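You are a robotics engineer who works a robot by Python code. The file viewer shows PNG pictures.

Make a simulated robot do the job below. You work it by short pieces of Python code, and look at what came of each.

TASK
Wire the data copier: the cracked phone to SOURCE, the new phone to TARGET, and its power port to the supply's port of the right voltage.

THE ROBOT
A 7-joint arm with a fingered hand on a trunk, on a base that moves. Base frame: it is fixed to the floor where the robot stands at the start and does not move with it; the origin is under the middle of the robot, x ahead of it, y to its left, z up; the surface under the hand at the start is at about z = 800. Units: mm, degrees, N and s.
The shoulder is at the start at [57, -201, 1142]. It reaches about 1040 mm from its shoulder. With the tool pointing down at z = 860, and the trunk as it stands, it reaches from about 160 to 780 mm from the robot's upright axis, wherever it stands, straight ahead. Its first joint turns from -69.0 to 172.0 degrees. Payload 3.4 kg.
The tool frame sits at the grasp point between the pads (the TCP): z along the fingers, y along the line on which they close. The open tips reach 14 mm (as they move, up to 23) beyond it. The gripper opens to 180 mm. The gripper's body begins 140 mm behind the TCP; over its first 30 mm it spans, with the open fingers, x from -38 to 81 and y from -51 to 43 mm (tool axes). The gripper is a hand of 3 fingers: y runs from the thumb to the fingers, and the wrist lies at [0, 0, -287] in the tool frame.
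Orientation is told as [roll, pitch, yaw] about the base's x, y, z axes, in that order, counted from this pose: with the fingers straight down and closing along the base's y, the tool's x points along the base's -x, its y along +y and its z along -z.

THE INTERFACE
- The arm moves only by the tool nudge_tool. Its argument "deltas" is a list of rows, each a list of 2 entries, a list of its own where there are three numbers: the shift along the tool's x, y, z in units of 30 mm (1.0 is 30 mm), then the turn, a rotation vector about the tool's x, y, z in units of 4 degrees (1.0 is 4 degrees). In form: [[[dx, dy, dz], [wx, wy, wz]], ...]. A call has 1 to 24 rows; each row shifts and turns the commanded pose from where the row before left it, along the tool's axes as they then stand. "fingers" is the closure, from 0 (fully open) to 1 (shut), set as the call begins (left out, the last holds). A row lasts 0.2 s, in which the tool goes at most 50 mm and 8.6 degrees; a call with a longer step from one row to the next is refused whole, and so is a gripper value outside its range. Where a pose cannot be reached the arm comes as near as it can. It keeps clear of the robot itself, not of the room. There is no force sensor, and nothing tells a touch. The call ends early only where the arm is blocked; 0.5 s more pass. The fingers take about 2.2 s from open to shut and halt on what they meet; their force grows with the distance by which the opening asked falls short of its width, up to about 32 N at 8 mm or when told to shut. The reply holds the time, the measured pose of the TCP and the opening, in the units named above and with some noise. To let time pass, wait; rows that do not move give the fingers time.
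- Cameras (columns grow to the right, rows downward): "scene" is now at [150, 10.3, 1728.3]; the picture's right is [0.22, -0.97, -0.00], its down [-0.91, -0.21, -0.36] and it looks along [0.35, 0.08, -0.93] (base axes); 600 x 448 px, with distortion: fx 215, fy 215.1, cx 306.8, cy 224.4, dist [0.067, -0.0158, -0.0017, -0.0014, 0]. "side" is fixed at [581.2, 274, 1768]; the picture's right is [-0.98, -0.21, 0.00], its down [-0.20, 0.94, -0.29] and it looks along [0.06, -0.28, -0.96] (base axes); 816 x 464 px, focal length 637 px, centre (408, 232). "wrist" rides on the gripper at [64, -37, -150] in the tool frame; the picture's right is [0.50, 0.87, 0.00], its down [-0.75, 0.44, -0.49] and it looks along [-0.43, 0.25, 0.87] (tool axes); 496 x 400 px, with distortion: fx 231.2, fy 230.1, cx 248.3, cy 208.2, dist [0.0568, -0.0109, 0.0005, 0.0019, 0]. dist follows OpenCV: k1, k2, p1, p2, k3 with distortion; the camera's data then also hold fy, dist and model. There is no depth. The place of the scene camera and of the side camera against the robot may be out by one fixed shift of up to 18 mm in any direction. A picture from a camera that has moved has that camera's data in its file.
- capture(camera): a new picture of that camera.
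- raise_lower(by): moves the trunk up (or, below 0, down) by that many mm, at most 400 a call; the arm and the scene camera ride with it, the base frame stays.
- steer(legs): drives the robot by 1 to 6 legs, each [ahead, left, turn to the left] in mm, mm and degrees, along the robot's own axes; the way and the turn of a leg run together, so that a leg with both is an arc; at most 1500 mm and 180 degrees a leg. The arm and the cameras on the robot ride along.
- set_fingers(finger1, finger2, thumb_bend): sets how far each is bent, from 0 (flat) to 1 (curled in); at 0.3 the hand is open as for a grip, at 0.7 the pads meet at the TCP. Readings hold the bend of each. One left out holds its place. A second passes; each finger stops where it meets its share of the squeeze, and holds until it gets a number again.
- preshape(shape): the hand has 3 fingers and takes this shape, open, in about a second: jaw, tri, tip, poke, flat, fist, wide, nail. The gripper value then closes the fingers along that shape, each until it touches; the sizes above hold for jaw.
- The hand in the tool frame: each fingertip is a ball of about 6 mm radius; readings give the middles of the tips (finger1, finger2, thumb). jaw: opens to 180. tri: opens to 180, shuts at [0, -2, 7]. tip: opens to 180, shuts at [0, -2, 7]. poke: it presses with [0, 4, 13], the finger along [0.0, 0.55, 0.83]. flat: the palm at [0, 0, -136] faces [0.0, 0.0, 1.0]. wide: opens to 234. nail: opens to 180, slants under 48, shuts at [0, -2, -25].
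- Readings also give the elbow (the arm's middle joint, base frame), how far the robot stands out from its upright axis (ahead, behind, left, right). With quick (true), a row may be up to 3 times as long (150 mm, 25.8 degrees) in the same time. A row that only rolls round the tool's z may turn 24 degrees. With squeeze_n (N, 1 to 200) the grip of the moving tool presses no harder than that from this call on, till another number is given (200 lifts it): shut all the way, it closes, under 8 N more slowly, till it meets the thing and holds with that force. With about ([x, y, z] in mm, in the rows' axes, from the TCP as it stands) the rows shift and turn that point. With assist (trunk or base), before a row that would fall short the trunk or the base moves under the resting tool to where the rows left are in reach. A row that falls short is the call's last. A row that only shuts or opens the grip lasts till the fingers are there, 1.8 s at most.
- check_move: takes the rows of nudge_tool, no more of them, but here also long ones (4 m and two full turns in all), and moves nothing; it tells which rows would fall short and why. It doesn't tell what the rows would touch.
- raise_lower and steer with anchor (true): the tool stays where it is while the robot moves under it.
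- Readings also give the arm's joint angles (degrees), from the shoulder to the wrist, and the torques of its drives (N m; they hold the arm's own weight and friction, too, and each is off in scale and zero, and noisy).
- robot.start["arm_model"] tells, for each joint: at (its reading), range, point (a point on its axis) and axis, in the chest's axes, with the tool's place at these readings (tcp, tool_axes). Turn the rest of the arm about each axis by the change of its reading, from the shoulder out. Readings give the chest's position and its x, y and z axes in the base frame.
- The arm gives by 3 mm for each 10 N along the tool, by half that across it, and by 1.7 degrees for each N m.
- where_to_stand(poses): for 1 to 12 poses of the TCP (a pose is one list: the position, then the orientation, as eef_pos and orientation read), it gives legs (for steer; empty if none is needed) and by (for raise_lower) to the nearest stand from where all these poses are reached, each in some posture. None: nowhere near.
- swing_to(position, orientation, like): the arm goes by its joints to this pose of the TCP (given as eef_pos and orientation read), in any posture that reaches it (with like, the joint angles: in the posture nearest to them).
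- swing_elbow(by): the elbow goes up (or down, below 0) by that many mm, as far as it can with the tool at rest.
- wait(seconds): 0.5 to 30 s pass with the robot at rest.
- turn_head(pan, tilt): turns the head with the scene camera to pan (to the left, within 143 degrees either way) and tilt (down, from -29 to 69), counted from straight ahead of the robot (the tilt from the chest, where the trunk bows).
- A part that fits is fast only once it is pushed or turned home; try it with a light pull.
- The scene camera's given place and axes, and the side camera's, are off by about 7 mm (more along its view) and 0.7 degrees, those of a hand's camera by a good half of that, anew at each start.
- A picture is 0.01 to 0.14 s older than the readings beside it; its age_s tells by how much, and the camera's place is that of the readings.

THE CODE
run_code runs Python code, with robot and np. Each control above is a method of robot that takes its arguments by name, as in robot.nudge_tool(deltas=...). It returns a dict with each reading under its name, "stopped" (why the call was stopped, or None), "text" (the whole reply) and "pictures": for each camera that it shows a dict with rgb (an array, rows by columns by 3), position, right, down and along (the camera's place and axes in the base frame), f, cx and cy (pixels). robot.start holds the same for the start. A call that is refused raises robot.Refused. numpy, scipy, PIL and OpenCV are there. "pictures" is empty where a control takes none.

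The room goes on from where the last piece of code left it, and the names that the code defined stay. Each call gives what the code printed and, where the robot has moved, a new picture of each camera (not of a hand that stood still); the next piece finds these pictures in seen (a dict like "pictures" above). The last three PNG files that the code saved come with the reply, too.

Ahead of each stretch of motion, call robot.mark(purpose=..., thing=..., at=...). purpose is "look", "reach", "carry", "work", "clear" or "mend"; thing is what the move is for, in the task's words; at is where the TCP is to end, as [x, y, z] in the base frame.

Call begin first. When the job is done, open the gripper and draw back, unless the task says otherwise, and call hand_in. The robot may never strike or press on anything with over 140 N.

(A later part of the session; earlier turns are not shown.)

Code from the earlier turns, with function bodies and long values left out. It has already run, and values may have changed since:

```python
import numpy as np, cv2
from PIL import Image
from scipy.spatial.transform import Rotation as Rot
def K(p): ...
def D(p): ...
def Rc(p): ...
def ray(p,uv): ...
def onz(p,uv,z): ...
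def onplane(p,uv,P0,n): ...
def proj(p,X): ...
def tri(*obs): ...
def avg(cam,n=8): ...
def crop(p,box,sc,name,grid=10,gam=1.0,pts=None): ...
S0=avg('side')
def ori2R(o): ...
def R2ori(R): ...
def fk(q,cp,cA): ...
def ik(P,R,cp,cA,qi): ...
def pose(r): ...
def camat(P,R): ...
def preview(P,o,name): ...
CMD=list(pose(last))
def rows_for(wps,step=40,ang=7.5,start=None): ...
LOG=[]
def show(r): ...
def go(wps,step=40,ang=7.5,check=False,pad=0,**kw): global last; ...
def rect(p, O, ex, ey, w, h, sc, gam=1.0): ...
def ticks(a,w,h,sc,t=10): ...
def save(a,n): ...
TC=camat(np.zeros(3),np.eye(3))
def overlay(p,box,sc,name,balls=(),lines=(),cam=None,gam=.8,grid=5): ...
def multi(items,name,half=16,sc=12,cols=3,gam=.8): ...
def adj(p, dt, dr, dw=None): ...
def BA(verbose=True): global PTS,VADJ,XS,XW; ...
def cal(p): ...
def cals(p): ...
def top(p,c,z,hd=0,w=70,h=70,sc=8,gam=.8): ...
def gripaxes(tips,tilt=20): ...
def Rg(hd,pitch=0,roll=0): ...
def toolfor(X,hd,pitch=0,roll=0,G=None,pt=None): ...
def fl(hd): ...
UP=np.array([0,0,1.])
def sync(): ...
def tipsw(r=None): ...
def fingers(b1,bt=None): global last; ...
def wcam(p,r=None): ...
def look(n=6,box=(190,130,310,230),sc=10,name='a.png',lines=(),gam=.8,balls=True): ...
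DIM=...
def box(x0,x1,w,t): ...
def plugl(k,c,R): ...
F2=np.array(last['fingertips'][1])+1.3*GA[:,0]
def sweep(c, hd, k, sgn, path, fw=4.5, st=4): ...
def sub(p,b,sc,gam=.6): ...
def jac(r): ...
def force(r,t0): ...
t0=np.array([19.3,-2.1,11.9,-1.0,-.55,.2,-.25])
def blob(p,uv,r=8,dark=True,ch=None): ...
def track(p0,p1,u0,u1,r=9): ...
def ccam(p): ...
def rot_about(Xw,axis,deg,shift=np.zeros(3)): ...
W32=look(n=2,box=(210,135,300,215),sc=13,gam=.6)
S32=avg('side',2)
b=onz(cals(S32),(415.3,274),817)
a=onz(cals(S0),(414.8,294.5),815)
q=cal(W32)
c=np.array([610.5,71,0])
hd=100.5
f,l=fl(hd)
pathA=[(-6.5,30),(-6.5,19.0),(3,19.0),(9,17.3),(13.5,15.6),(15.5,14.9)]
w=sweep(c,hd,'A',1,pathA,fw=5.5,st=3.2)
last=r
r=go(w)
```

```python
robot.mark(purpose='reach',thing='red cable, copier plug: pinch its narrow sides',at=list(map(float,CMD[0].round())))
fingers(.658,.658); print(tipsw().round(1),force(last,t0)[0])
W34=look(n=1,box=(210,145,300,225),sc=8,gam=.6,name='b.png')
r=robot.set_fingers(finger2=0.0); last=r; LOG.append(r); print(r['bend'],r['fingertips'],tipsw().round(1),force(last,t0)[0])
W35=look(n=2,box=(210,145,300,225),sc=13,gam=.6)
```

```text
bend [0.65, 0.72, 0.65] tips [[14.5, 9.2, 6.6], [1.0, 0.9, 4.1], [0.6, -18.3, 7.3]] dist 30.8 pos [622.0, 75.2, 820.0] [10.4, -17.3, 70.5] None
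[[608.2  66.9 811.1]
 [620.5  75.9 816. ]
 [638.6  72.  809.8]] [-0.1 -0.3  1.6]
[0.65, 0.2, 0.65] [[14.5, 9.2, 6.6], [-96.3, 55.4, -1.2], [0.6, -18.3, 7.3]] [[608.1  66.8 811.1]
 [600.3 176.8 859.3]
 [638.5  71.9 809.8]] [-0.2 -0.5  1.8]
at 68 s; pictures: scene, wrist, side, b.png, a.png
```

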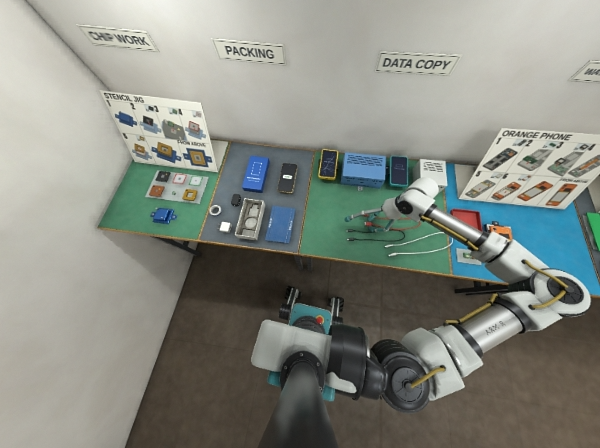

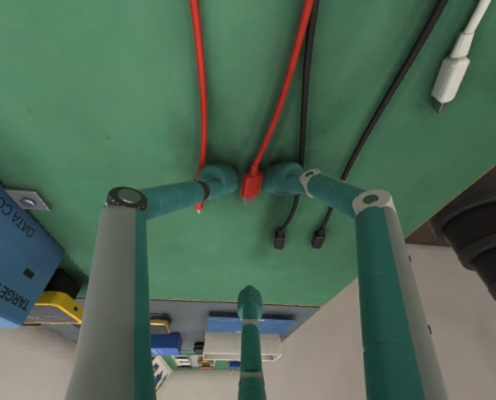

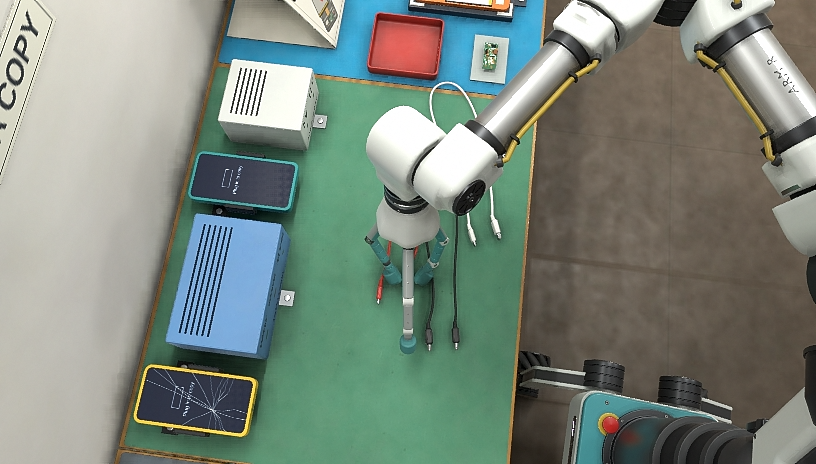

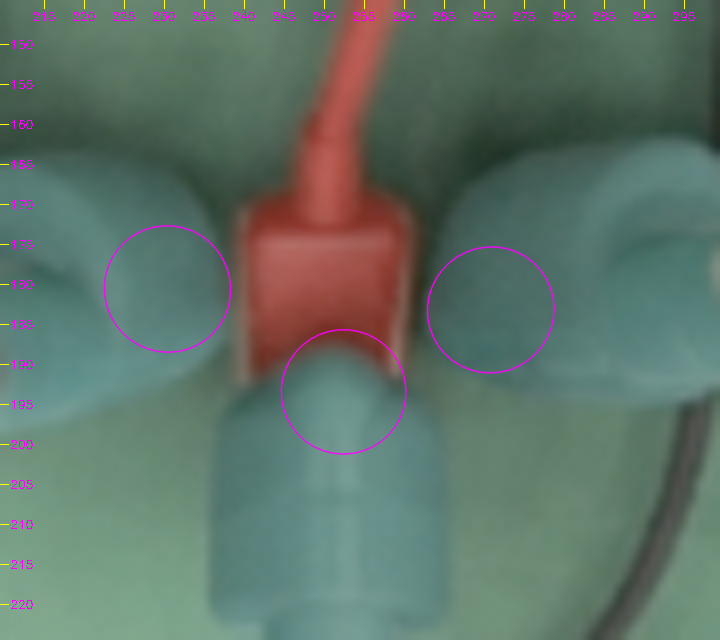

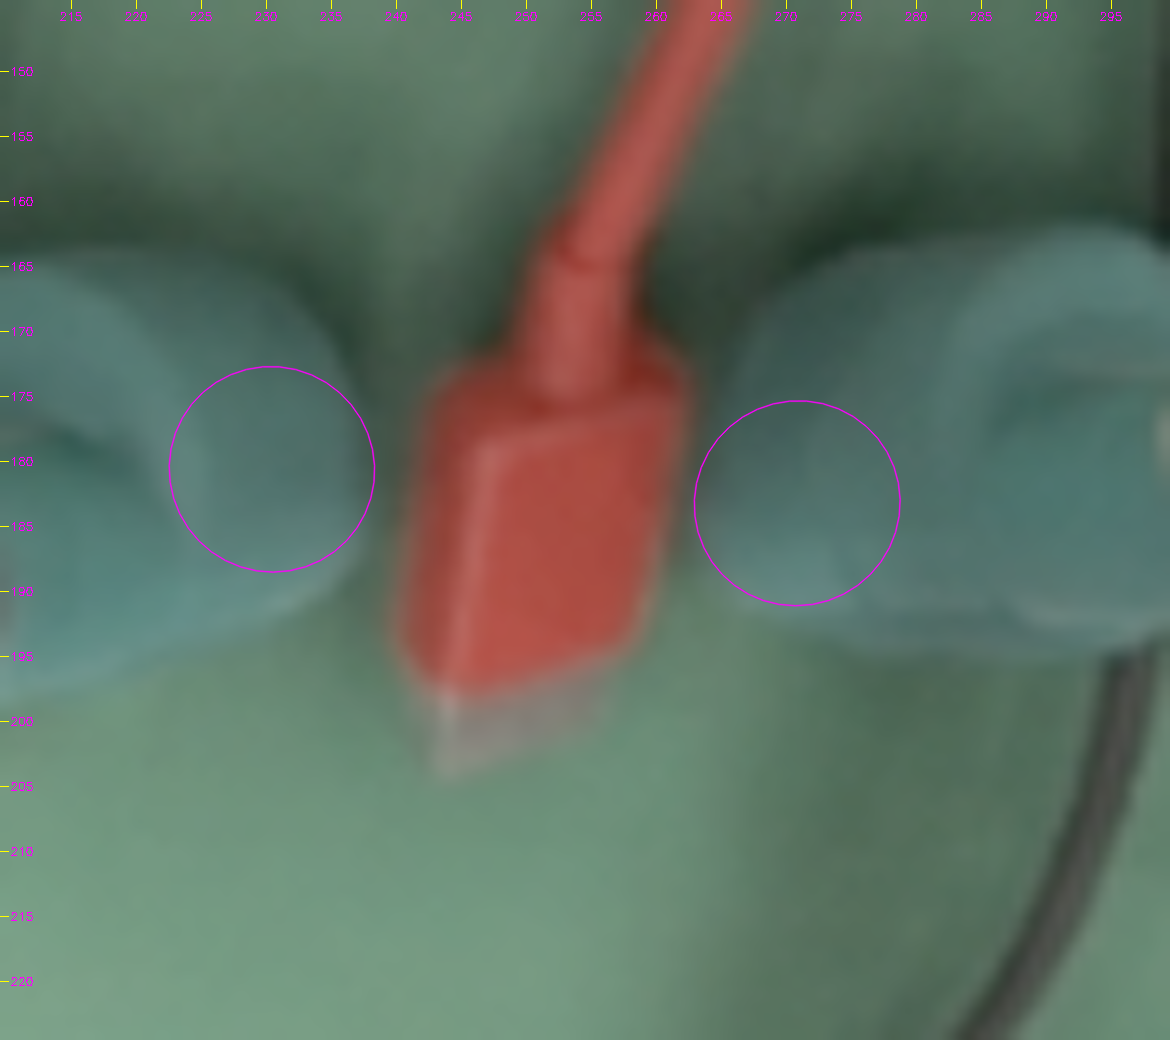

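```python
robot.mark(purpose='mend',thing='red cable, copier plug: roll it flat again',at=list(map(float,(CMD[0]+18*UP+16*l).round())))
r=go([(CMD[0]+10*UP,CMD[1],10),(CMD[0]+18*UP+16*l,CMD[1],18)])
r=robot.set_fingers(finger1=.625,finger2=.72,thumb_bend=.605); last=r; LOG.append(r); print(r['bend'])
W36=look(n=3,box=(210,125,290,205),sc=13,gam=.7,balls=False)
```

```text
t 68.9 pos [605.1, 73.6, 837.1] ori [10.3, -17.3, 70.5] w 16.2 stop None
 tips [[14.5, 9.2, 6.6], [-120.3, 69.0, -15.0], [0.6, -18.3, 7.3]] q [109.5, 58.8, -106.9, 119.0, 106.9, -67.2, -106.9] tq [17.19, -2.86, 11.36, -0.87, -0.46, 0.11, -0.3] cmd [605.4  72.9 838.1] [ 10.5 -17.1  70.2]
[0.62, 0.58, 0.6]
at 70 s; pictures: scene, wrist, side, a.png
```

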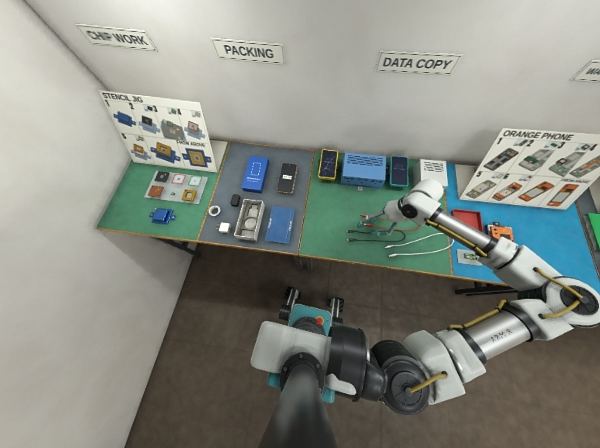

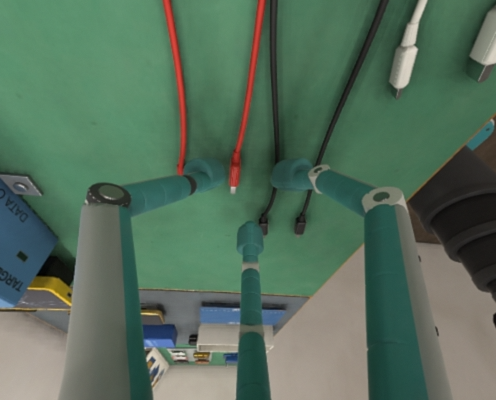

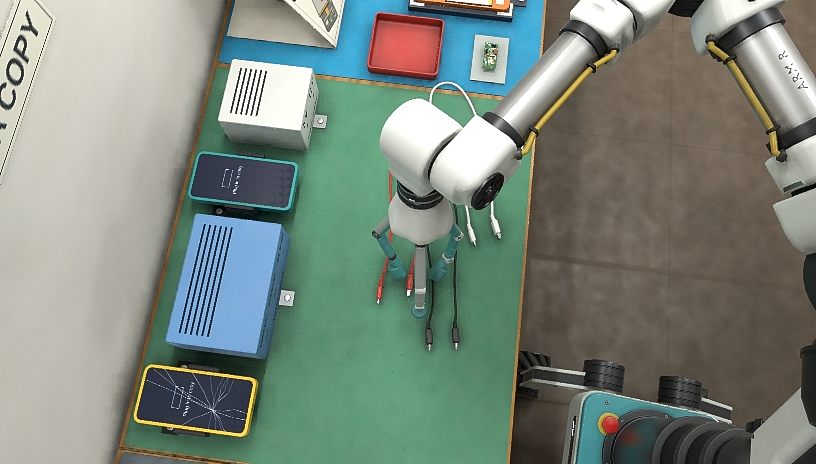

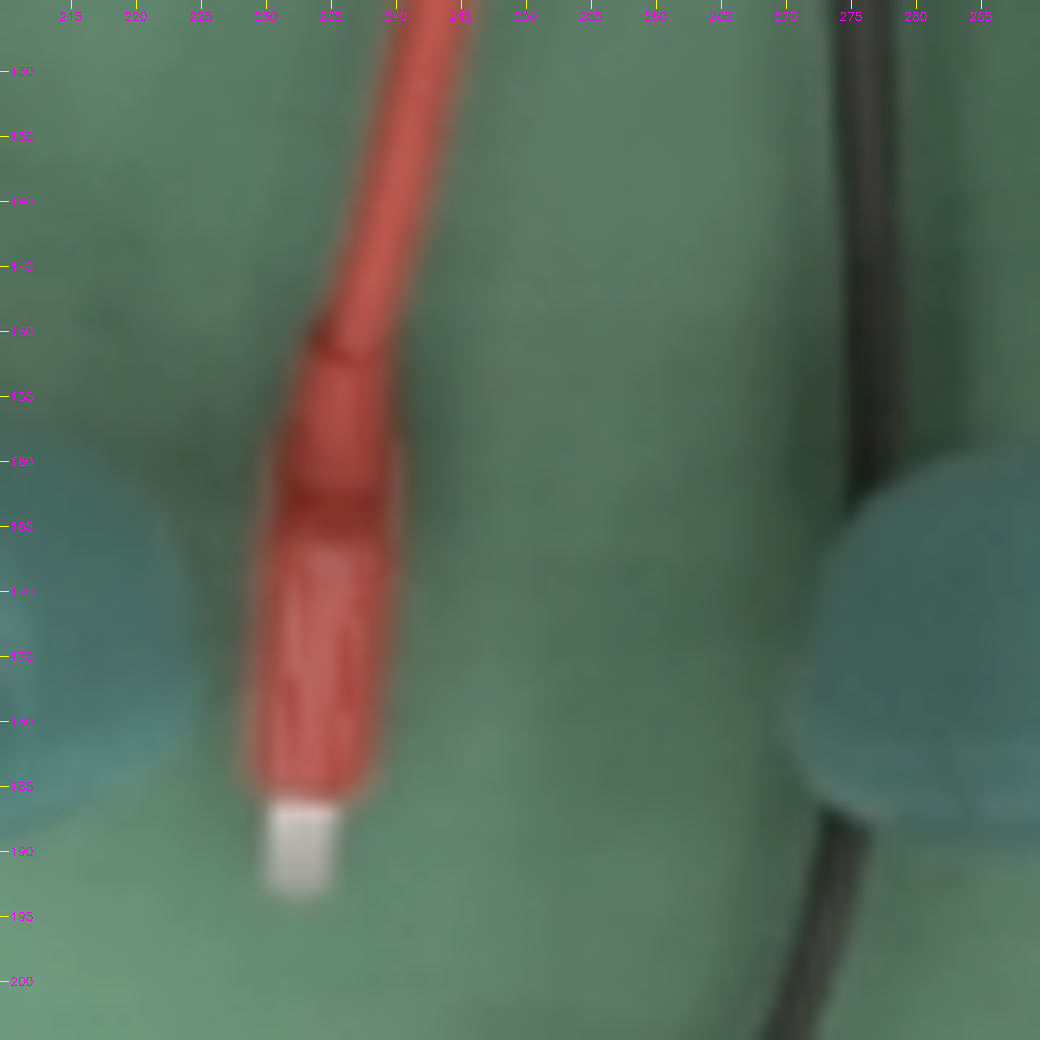

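```python
q=ccam(W36); a=onz(q,(232.4,193.6),815); b=onz(q,(235.2,166.3),817); print(a,b,np.degrees(np.arctan2(*(a-b)[1::-1])))
hd=101; f,l=fl(hd); c=a-21*f; print(c)
w=sweep(c,hd,'A',1,[(-6.5,28)]+pathA[1:],fw=6,st=3.2)
robot.mark(purpose='mend',thing='red cable, copier plug: roll it flat and pin it',at=list(map(float,w[-1][0].round())))
r=go(w); print(r['bend'],tipsw().round(1),force(r,t0)[0])
W37=look(n=1,box=(210,145,300,225),sc=8,gam=.6,name='b.png')
```

```text
[616.51840014  96.518775   815.        ] [619.50064609  64.00898434 817.        ] 95.2412892473821
[620.52538904  75.90460415 815.        ]
t 72.7 pos [630.3, 82.7, 819.6] ori [10.5, -17.3, 71.0] w 31.1 stop None
 tips [[20.9, 12.0, 7.0], [-0.7, 0.4, 3.9], [0.0, -29.3, 6.7]] q [106.6, 54.8, -106.3, 113.6, 106.7, -66.3, -109.2] tq [17.62, -3.11, 11.9, -1.18, -0.6, 0.27, -0.29] cmd [631.   81.3 820.1] [ 10.5 -17.1  70.7]
[0.62, 0.72, 0.6] [[611.9  69.4 808.9]
 [629.8  84.7 816.2]
 [657.5  77.1 808.2]] [-0.6 -0.7  2. ]
at 73 s; pictures: scene, wrist, side, b.png
```

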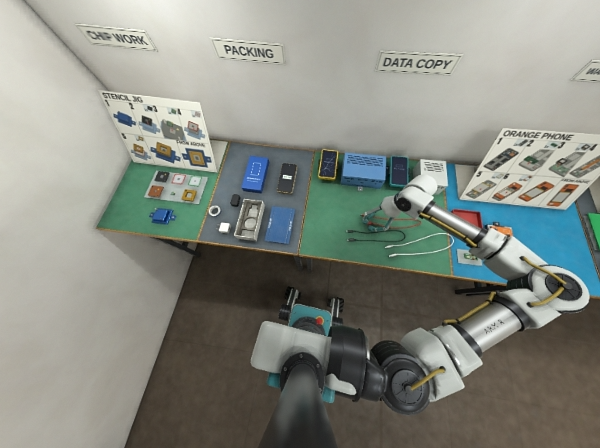

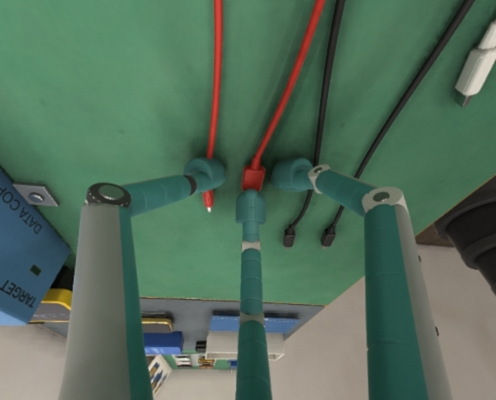

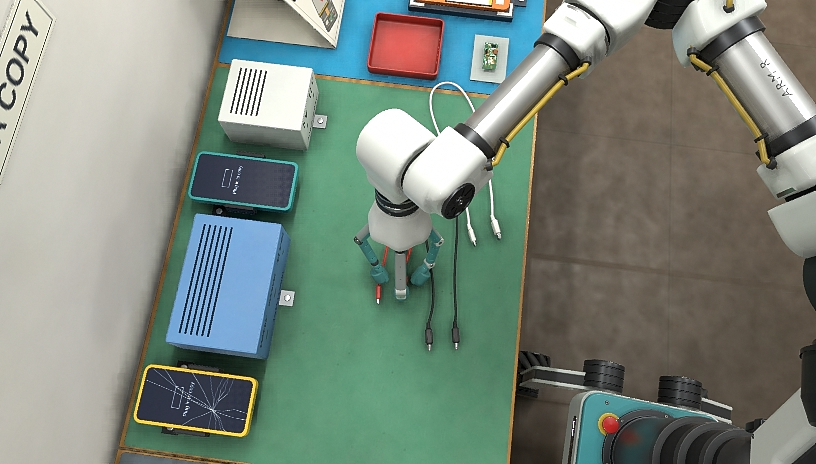

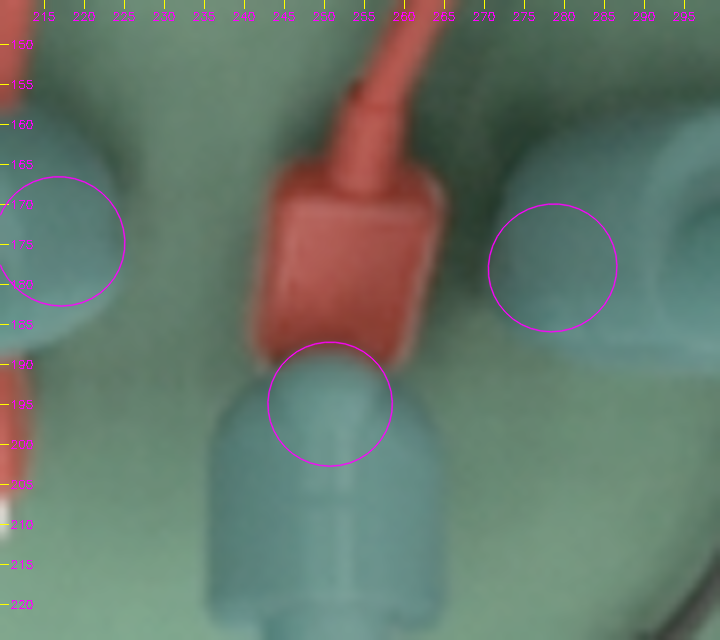

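```python
robot.mark(purpose='reach',thing='red cable, copier plug: pinch its narrow sides',at=list(map(float,CMD[0].round())))
fingers(.650,.654); print(tipsw().round(1),force(last,t0)[0])
X2=CMD[0]+CMD[1]@F2
G=Rot.from_rotvec(UP*np.radians(-6)).as_matrix()@Rot.from_rotvec(l*np.radians(-12)).as_matrix()
P1=X2+G@(CMD[0]-X2)-2.5*f-0.3*UP; R1=G@CMD[1]; hd=95; f,l=fl(hd)
print('pred',(P1+np.array(last['fingertips'])@R1.T).round(1))
r=go([(P1,R1)],ang=3.5); print(r['bend'],tipsw().round(1),force(r,t0)[0])
W38=look(n=2,box=(210,145,300,225),sc=13,gam=.6)
```

```text
bend [0.65, 0.72, 0.65] tips [[14.8, 8.8, 6.2], [-0.7, 0.4, 3.9], [0.4, -17.9, 7.1]] dist 30.3 pos [630.3, 82.8, 819.5] [10.5, -17.3, 71.0] None
[[616.9  73.9 810.8]
 [629.8  84.8 816.1]
 [646.6  80.  809.6]] [-0.1 -0.3  1.2]
pred [[616.7  72.6 809.4]
 [630.9  80.8 816.3]
 [646.9  75.6 808.2]]
t 75.1 pos [630.1, 77.4, 818.7] ori [17.2, -27.6, 62.6] w 15.2 stop None
 tips [[14.8, 8.8, 6.2], [0.4, 0.1, 2.8], [-0.6, -16.8, 6.7]] q [101.9, 60.6, -103.6, 110.9, 115.0, -59.9, -115.9] tq [16.86, -1.38, 11.99, -0.86, -0.34, 0.25, -0.28] cmd [631.2  78.  819.1] [ 17.3 -27.3  62.1]
[0.65, 0.72, 0.65] [[615.7  71.8 808.9]
 [629.7  78.6 816.2]
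 [645.3  76.1 808.9]] [ 0.2 -0.9  1.1]
at 75 s; pictures: scene, wrist, side, a.png
```

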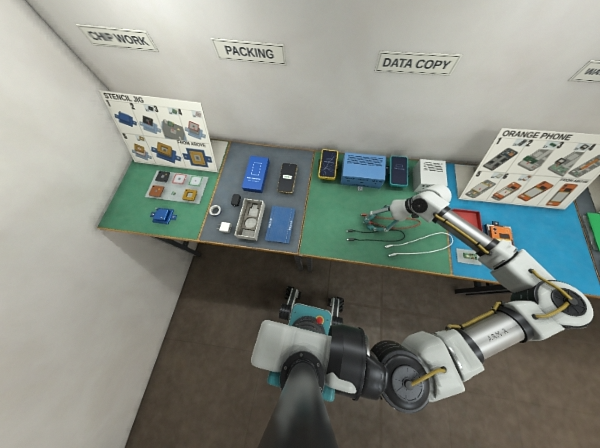

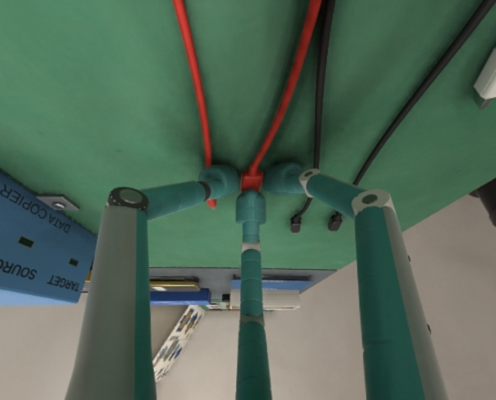

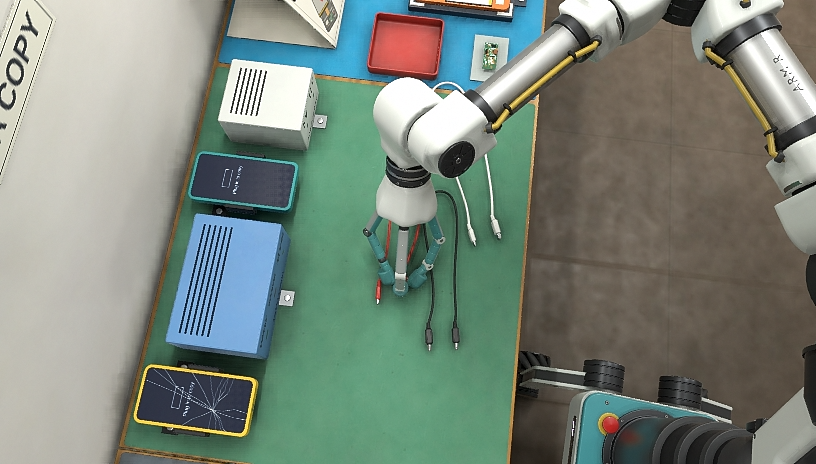

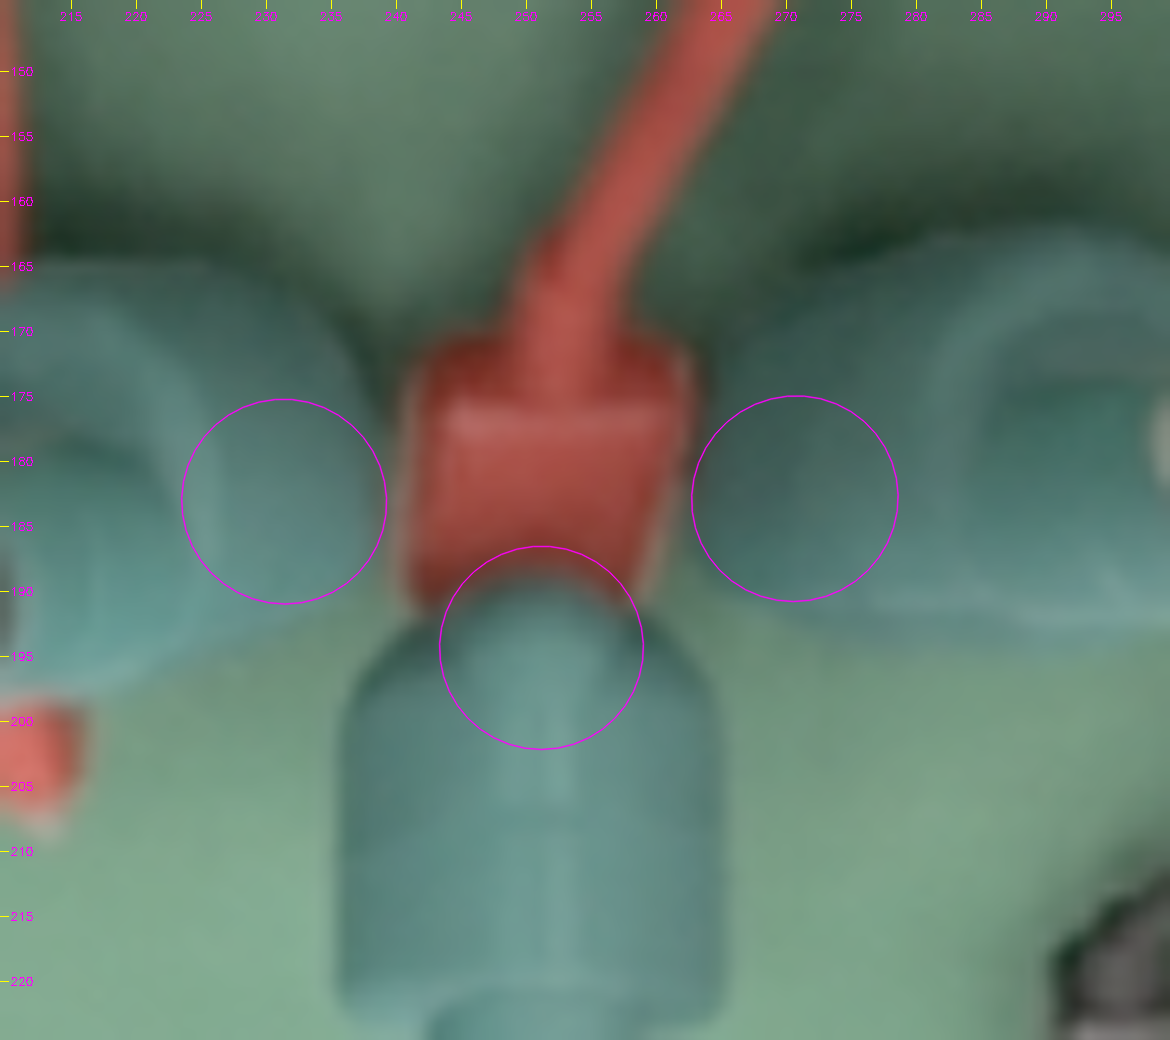

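```python
fingers(.666,.669); print(tipsw().round(1),force(last,t0)[0])
W39=look(n=2,box=(210,145,300,225),sc=13,gam=.6)
```

```text
bend [0.66, 0.72, 0.66] tips [[13.3, 6.4, 7.6], [0.4, 0.1, 2.8], [0.1, -16.0, 8.5]] dist 26.0 pos [630.2, 77.3, 819.0] [17.2, -27.6, 62.6] None
[[618.5  72.9 808.1]
 [629.8  78.5 816.5]
 [644.2  76.6 807.6]] [-0.2 -1.5  2.2]
at 77 s; pictures: scene, wrist, side, a.png
```

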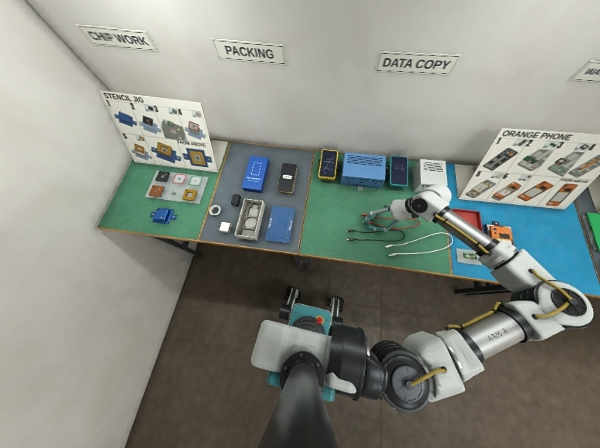

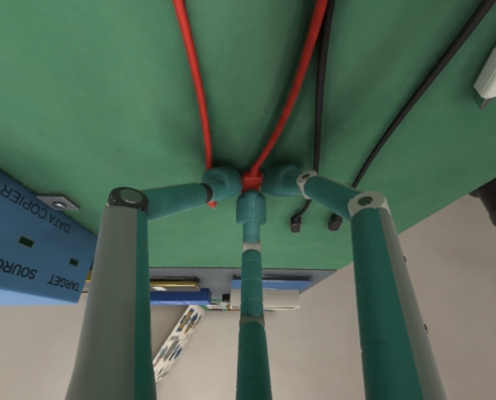

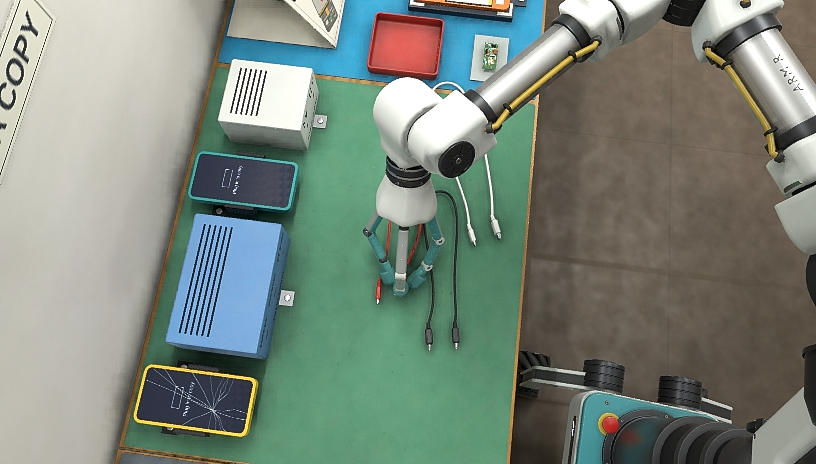

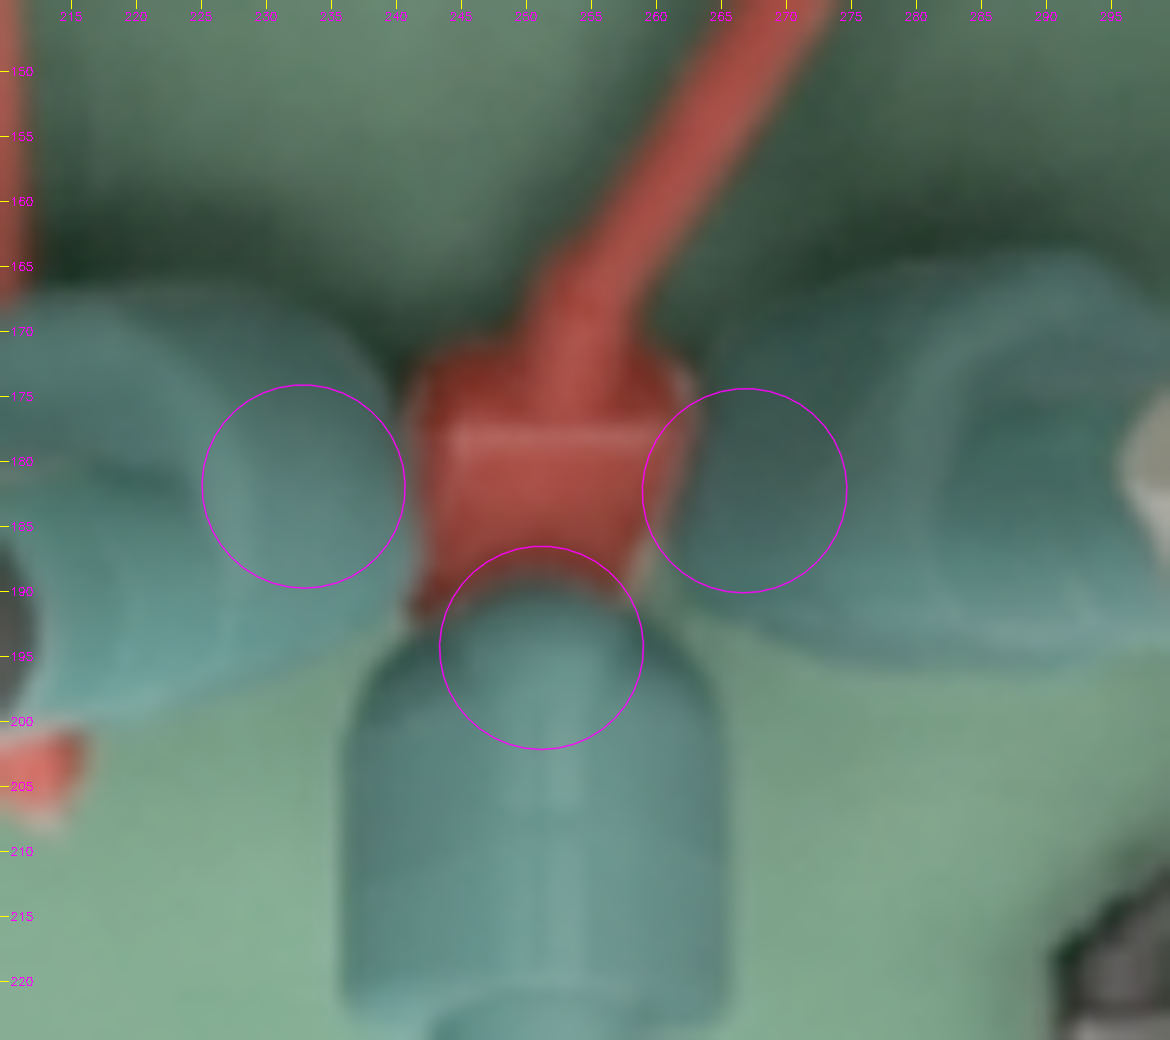

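```python
r=robot.set_fingers(finger2=0.0); last=r; LOG.append(r); print(r['bend'],r['fingertips'],tipsw().round(1),force(last,t0)[0])
W40=look(n=2,box=(220,150,285,215),sc=10,gam=.6,name='b.png',balls=False); R40=last; C40=[x.copy() for x in CMD]
robot.mark(purpose='carry',thing='red cable, copier plug to SOURCE',at=list(map(float,(CMD[0]+25*UP).round())))
r=go([(CMD[0]+6*UP,CMD[1],3),(CMD[0]+25*UP,CMD[1],7)]); print(r['bend'],tipsw().round(1))
W41=look(n=3,box=(220,150,285,215),sc=16,gam=.6,balls=False)
```

```text
[0.66, 0.18, 0.66] [[13.6, 7.8, 7.0], [-98.1, 56.8, -3.3], [0.1, -16.0, 8.5]] [[617.1  73.  808.7]
 [618.6 171.  882. ]
 [644.2  76.8 807.5]] [ 0.2 -1.1  1.1]
t 80.4 pos [632.0, 77.4, 843.9] ori [17.2, -27.6, 62.6] w 11.5 stop None
 tips [[10.8, 5.4, 8.1], [-117.0, 68.8, -13.6], [0.7, -19.2, 6.1]] q [103.6, 61.1, -101.8, 111.6, 116.1, -62.3, -114.5] tq [17.56, -2.18, 12.29, -0.35, -0.44, 0.2, -0.2] cmd [631.2  78.  844.1] [ 17.3 -27.3  62.1]
[0.67, 0.02, 0.63] [[622.2  74.9 833.5]
 [617.8 184.1 927.6]
 [648.8  74.  833.4]]
at 80 s; pictures: scene, wrist, side, b.png, a.png
```

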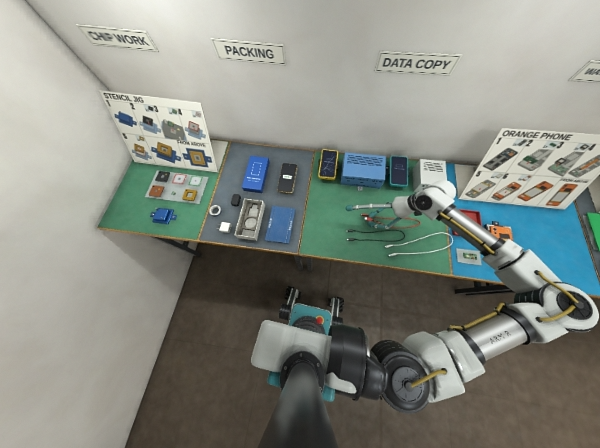

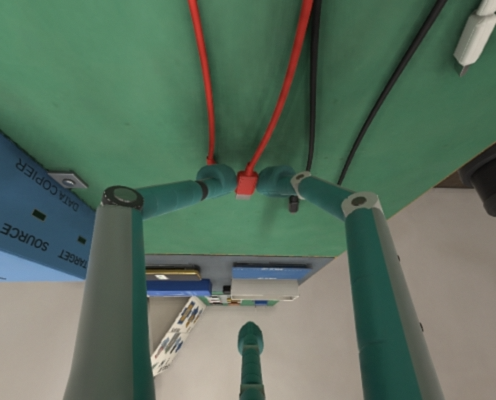

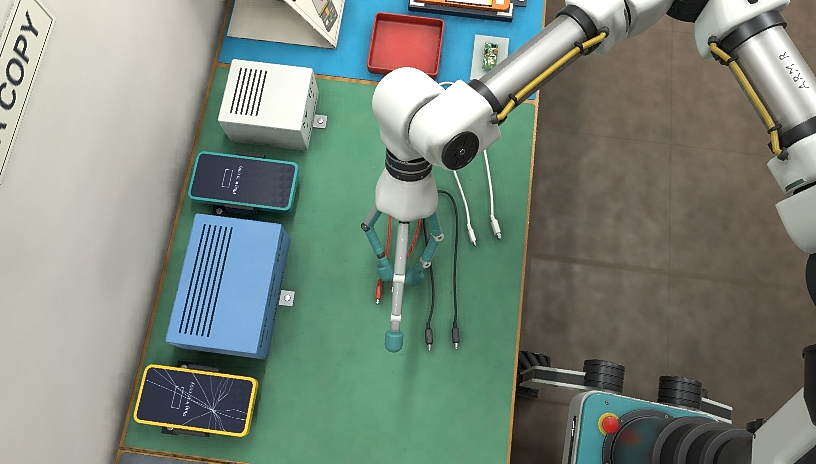

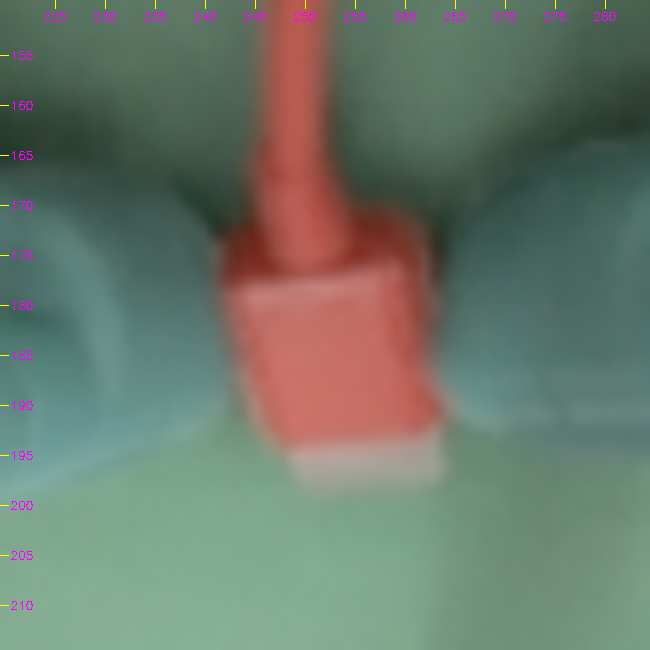

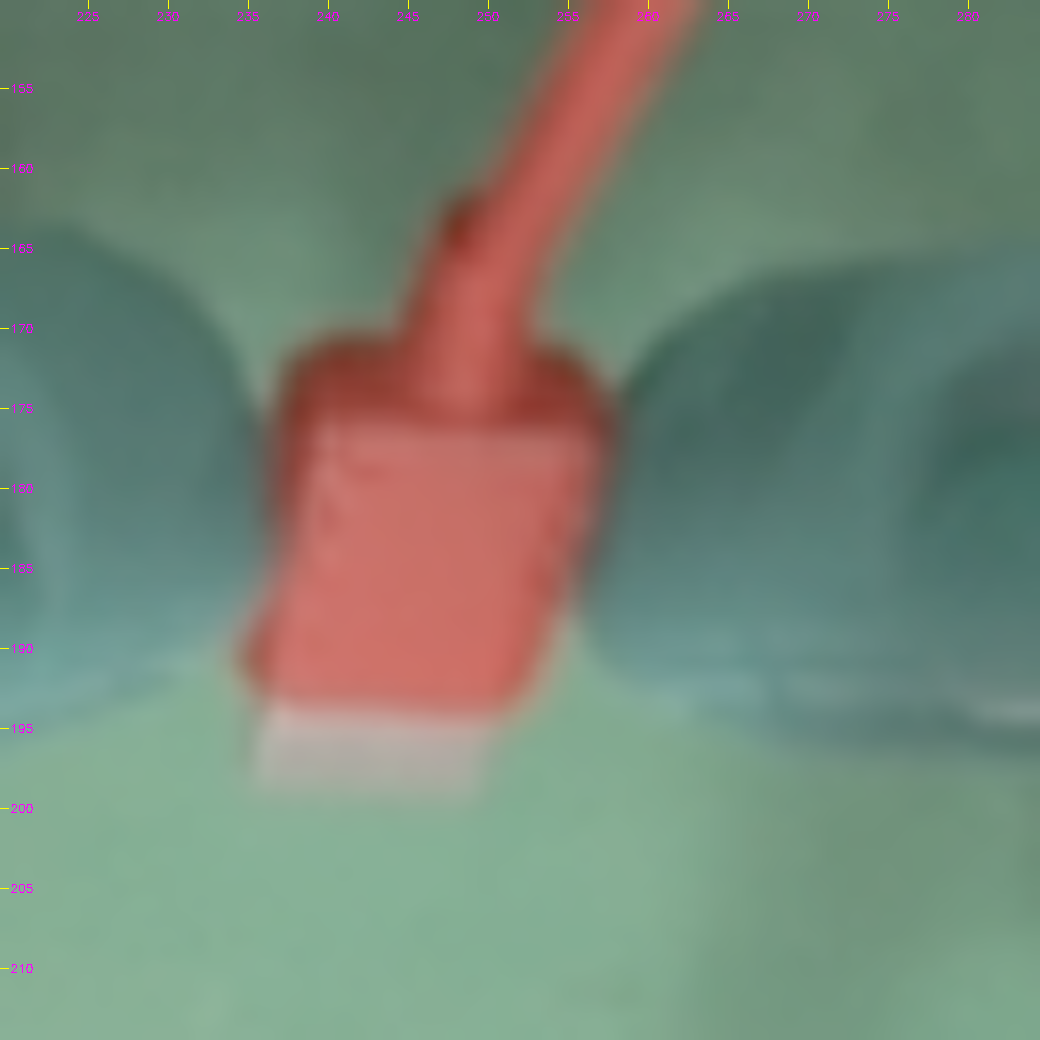

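```python
ims=[W41]
for i in range(3):
    r=robot.wait(seconds=0.5); last=r; LOG.append(r); print(r['clock'],r['bend'],r['fingertips'],r['eef_pos'])
    ims.append(wcam(avg('wrist',1)))
save(np.hstack([sub(p,(220,150,280,210),5) for p in ims]),'a.png')
```

```text
80.9 [0.67, 0.02, 0.63] [[10.8, 5.4, 8.1], [-117.0, 68.8, -13.6], [0.7, -19.2, 6.1]] [631.9, 77.6, 844.2]
81.4 [0.67, 0.02, 0.63] [[10.8, 5.4, 8.1], [-117.0, 68.8, -13.6], [0.7, -19.2, 6.1]] [631.9, 77.6, 844.1]
82.0 [0.67, 0.02, 0.63] [[10.8, 5.4, 8.1], [-117.0, 68.8, -13.6], [0.7, -19.2, 6.1]] [631.9, 77.6, 844.1]
at 82 s; pictures: scene, wrist, side, a.png
```

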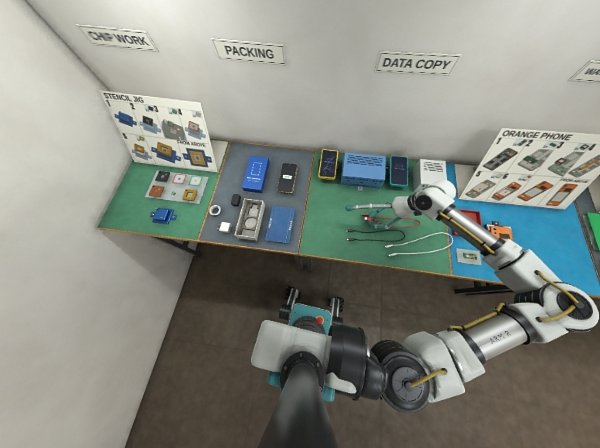

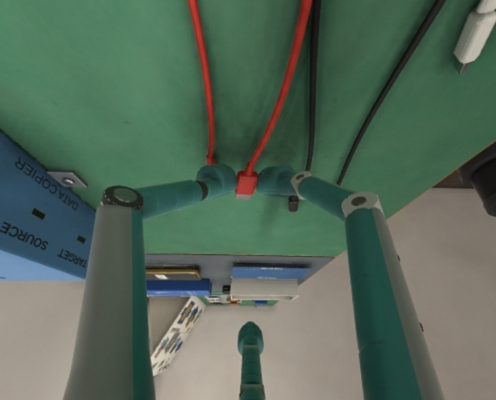

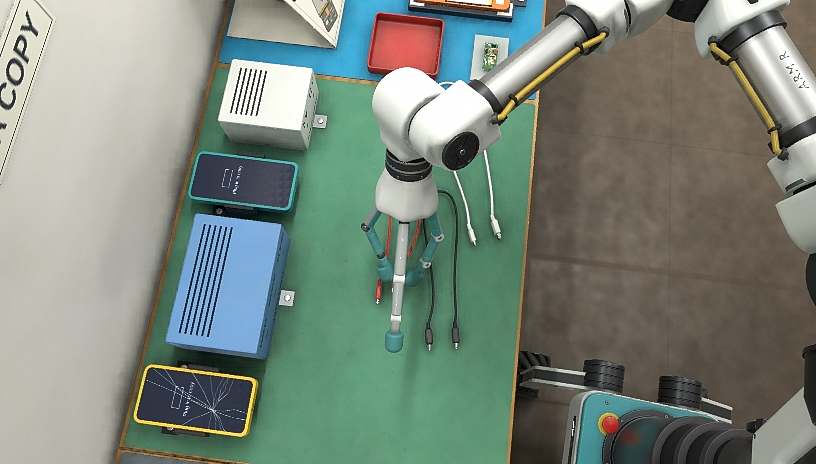

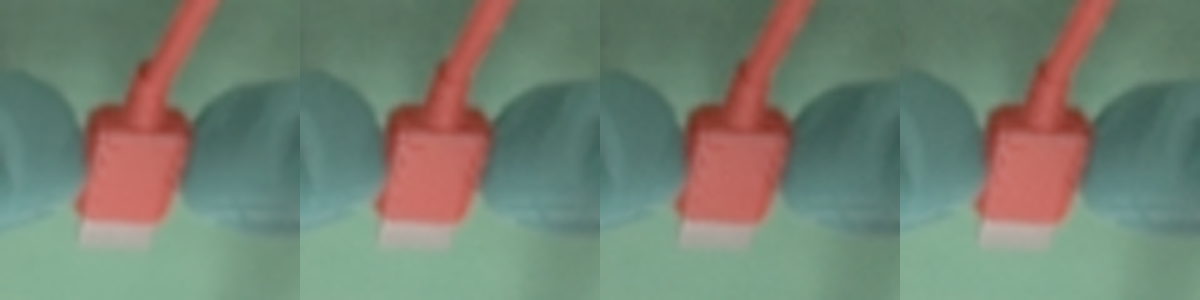

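```python
from scipy.ndimage import gaussian_filter
DIM['A'].update(W=15.7,r=2.0,rr=(3.3,2.6)); DIM['C'].update(T=6.8,r=2.0,rr=(3.3,2.6)); DIM['B'].update(r=1.5,rr=(4.0,2.6))
def sdf_parts(p,d,k):
    def rb(p,c,h,r):
        q=np.abs(p-c)-(np.array(h)-r); return np.linalg.norm(np.maximum(q,0),axis=-1)+np.minimum(q.max(-1),0)-r
    L=d['L']; body=rb(p,0,[L/2,d['W']/2,d['T']/2],d['r'])
    c=np.array([L/2+d['sl']/2-1,0,0])
    if k=='B':
        q=np.stack([np.abs(p[...,0]-c[0])-d['sl']/2-1,np.hypot(p[...,1],p[...,2])-d['sw']/2],-1); sh=np.linalg.norm(np.maximum(q,0),axis=-1)+np.minimum(q.max(-1),0)
    else: sh=rb(p,c,[d['sl']/2+1,d['sw']/2,d['st']/2],.4)
    t=np.clip((-p[...,0]-L/2)/10,0,1); rel=np.maximum(np.hypot(p[...,1],p[...,2])-(d['rr'][0]*(1-t)+d['rr'][1]*t),np.abs(p[...,0]+L/2+4.5)-5.5)
    return np.stack([body,sh,rel],-1)
class PF:
    def __init__(s_,p,cam,k,c,R,sig=.85,occ=(),chans='rd'):
        s_.k=k; s_.d=dict(DIM[k]); s_.cam=cam; s_.sig=sig; s_.p=p
        U=proj(cam,np.vstack(plugl(k,c,R))); x0,y0=np.floor(U.min(0)).astype(int)-7; x1,y1=np.ceil(U.max(0)).astype(int)+8; s_.box=(x0,y0,x1,y1)
        ss=3; xs=x0+(np.arange((x1-x0)*ss)+.5)/ss-.5; ys=y0+(np.arange((y1-y0)*ss)+.5)/ss-.5; X,Y=np.meshgrid(xs,ys)
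        n=cv2.undistortPoints(np.stack([X,Y],-1).reshape(-1,1,2),K(cam),D(cam))[:,0]; dd=np.c_[n,np.ones(len(n))]@Rc(cam); s_.dir=dd/np.linalg.norm(dd,axis=1)[:,None]; s_.sh=X.shape; s_.ss=ss
        a=p['f32'][y0:y1,x0:x1]; s_.a=a
        ch={'r':a[...,0],'d':a[...,0]-a[...,1],'l':a.mean(2),'g':a[...,1],'b':a[...,2]}; s_.Y=np.stack([ch[c_].ravel() for c_ in chans],1)
        Xp,Yp=np.meshgrid(np.arange(x0,x1),np.arange(y0,y1)); s_.px=np.stack([Xp,Yp],-1).astype(float)
        s_.occ=occ; s_.c=np.array(c,float); s_.R=R; s_.setmask()
    def setmask(s_):
        B=s_.render(s_.c,s_.R); m=(B[...,0]+B[...,5])>.3
        w=cv2.dilate(m.astype(np.uint8),cv2.getStructuringElement(cv2.MORPH_ELLIPSE,(9,9))).astype(float)
        for u,r in s_.occ: w[np.linalg.norm(s_.px-u,axis=-1)<r]=0
        s_.w=w.ravel()>0
    def render(s_,c,R,d=None):
        d=d or s_.d; o=R.T@(s_.cam['position']-c); v=s_.dir@R; t=-(v@o)-30; best=np.full(len(v),1e9); bt=t.copy()
        idx=np.arange(len(v))
        for i in range(26):
            sd=sdf_parts(o+t[idx,None]*v[idx],d,s_.k).min(-1); b=sd<best[idx]; best[idx[b]]=sd[b]; bt[idx[b]]=t[idx[b]]
            t[idx]+=np.maximum(sd,.05); idx=idx[(sd>.01)&(t[idx]<30-(v[idx]@o))]
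        cov=np.clip(1-best/.25,0,1); h=cov>0; P=o+bt[h,None]*v[h]; S=sdf_parts(P,d,s_.k); lab=S.argmin(-1)
        n=np.stack([sdf_parts(P+e*.05,d,s_.k).min(-1)-S.min(-1) for e in np.eye(3)],-1); n/=np.linalg.norm(n,axis=1)[:,None]+1e-9
        F=np.zeros((len(v),9)); bd=lab==0; shl=lab==1
        F[h]=np.stack([bd,bd*n[:,0],bd*np.maximum(n[:,1],0),bd*np.maximum(-n[:,1],0),bd*n[:,2],shl,shl*np.abs(n[:,2]),lab==2,(lab==2)*n[:,2]],-1)*cov[h,None]
        F=F.reshape(*s_.sh,9); F=gaussian_filter(F,(s_.sig*s_.ss,s_.sig*s_.ss,0)); return F[1::3,1::3]
    def res(s_,c,R,d=None,full=False):
        B=s_.render(c,R,d); bg=1-(B[...,0]+B[...,5]+B[...,7]); xy=(s_.px-s_.px.mean((0,1)))/20
        A=np.concatenate([B,np.stack([bg,bg*xy[...,0],bg*xy[...,1],bg*xy[...,0]**2,bg*xy[...,1]**2],-1)],-1).reshape(-1,14)
        Aw=A[s_.w]; co=np.linalg.solve(Aw.T@Aw+1e-2*np.eye(14),Aw.T@s_.Y[s_.w])
        if full: return (A@co).reshape(*B.shape[:2],-1)
        return (Aw@co-s_.Y[s_.w]).ravel()/10
    def fit(s_,prior,dims=(),it=2):
        for j in range(it):
            c0,R0_,d0=s_.c.copy(),s_.R.copy(),dict(s_.d)
            def un(x):
                d=dict(d0)
                for i,n in enumerate(dims): d[n]=d0[n]+x[6+i]
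                return c0+R0_@x[:3],R0_@Rot.from_rotvec(np.radians(x[3:6]*3)).as_matrix(),d
            def f(x): c,R,d=un(x); return np.r_[s_.res(c,R,d),prior(c,R)]
            x=np.zeros(6+len(dims))
            for i in range(6):
                r0=f(x); J=np.stack([(f(x+e*.15)-f(x-e*.15))/.3 for e in np.eye(len(x))],1); w=1/np.sqrt(1+(r0/2)**2); w[-len(prior(c0,R0_)):]=1
                dx=-np.linalg.solve(J.T@(J*w[:,None])+.5*np.eye(len(x)),J.T@(w*r0)); x+=np.clip(dx,-2,2)
                if np.abs(dx).max()<.03: break
            s_.c,s_.R,s_.d=un(x); s_.setmask()
        s_.rms=np.sqrt(np.mean(s_.res(s_.c,s_.R)**2))*10; return s_
    def show(s_,name,sc=12,extra=()):
        m=s_.res(s_.c,s_.R,full=True)[...,0]; y=s_.Y[:,0].reshape(m.shape); w=s_.w.reshape(m.shape)
        overlay(s_.p,s_.box,sc,name,[],plugl(s_.k,s_.c,s_.R)+list(extra),cam=s_.cam,gam=.7); a=np.array(Image.open(name))
        up=lambda z:cv2.resize(np.clip(z,0,255).astype(np.uint8),None,fx=sc,fy=sc,interpolation=cv2.INTER_CUBIC)[...,None].repeat(3,2)
        save(np.hstack([a,up(np.where(w,m,y*.5)),up(128+3*(y-m)*w)]),name)
def eul(R): a=Rot.from_matrix(R).as_euler('ZYX',degrees=True); return np.array([a[0],-a[1],a[2]])
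def inhand(p,k,c0,R0_,dl=2.7,chans='rd',r=None,dims=()):
    r=r or last; tc=cal(TC); t=np.array(r['fingertips'])[[0,2]]; m=t.mean(0)
    pf=PF(p,tc,k,c0,R0_,occ=[(proj(tc,x),9.3) for x in t],chans=chans)
    return pf.fit(lambda c,R:np.array([((m-c)@R[:,2]-dl)*30]),dims)
import time; t_=time.time()
Rt=CMD[1].T@Rg(87); m=np.array(last['fingertips'])[[0,2]].mean(0)
W42=wcam(avg('wrist',6))
pf=inhand(W42,'A',m-2.7*Rt[:,2]+2*Rt[:,0],Rt); pf.show('a.png',8); print(time.time()-t_,pf.rms,pf.c.round(2),eul(CMD[1]@pf.R).round(1),((m-pf.c)@pf.R).round(2))
pf2=inhand(W42,'A',pf.c,pf.R,dims=('L','W','T','sl','sw')); pf2.show('b.png',8); print(pf2.rms,pf2.d,pf2.c.round(2),eul(CMD[1]@pf2.R).round(1))
```

```text
23.02445101737976 6.953344577095699 [ 3.3  -6.56 11.53] [87.5  2.  -1.8] [-4.29  0.18  2.7 ]
5.952257864862313 {'L': np.float64(23.320781344874163), 'W': np.float64(15.19942522943089), 'T': np.float64(6.585822245290846), 'sl': np.float64(7.178579184034957), 'sw': np.float64(11.361534838784909), 'st': 4.5, 'r': 2.0, 'rr': (3.3, 2.6)} [ 3.06 -6.41 11.55] [87.6  3.6 -1.2]
at 82 s; pictures: a.png, b.png
```

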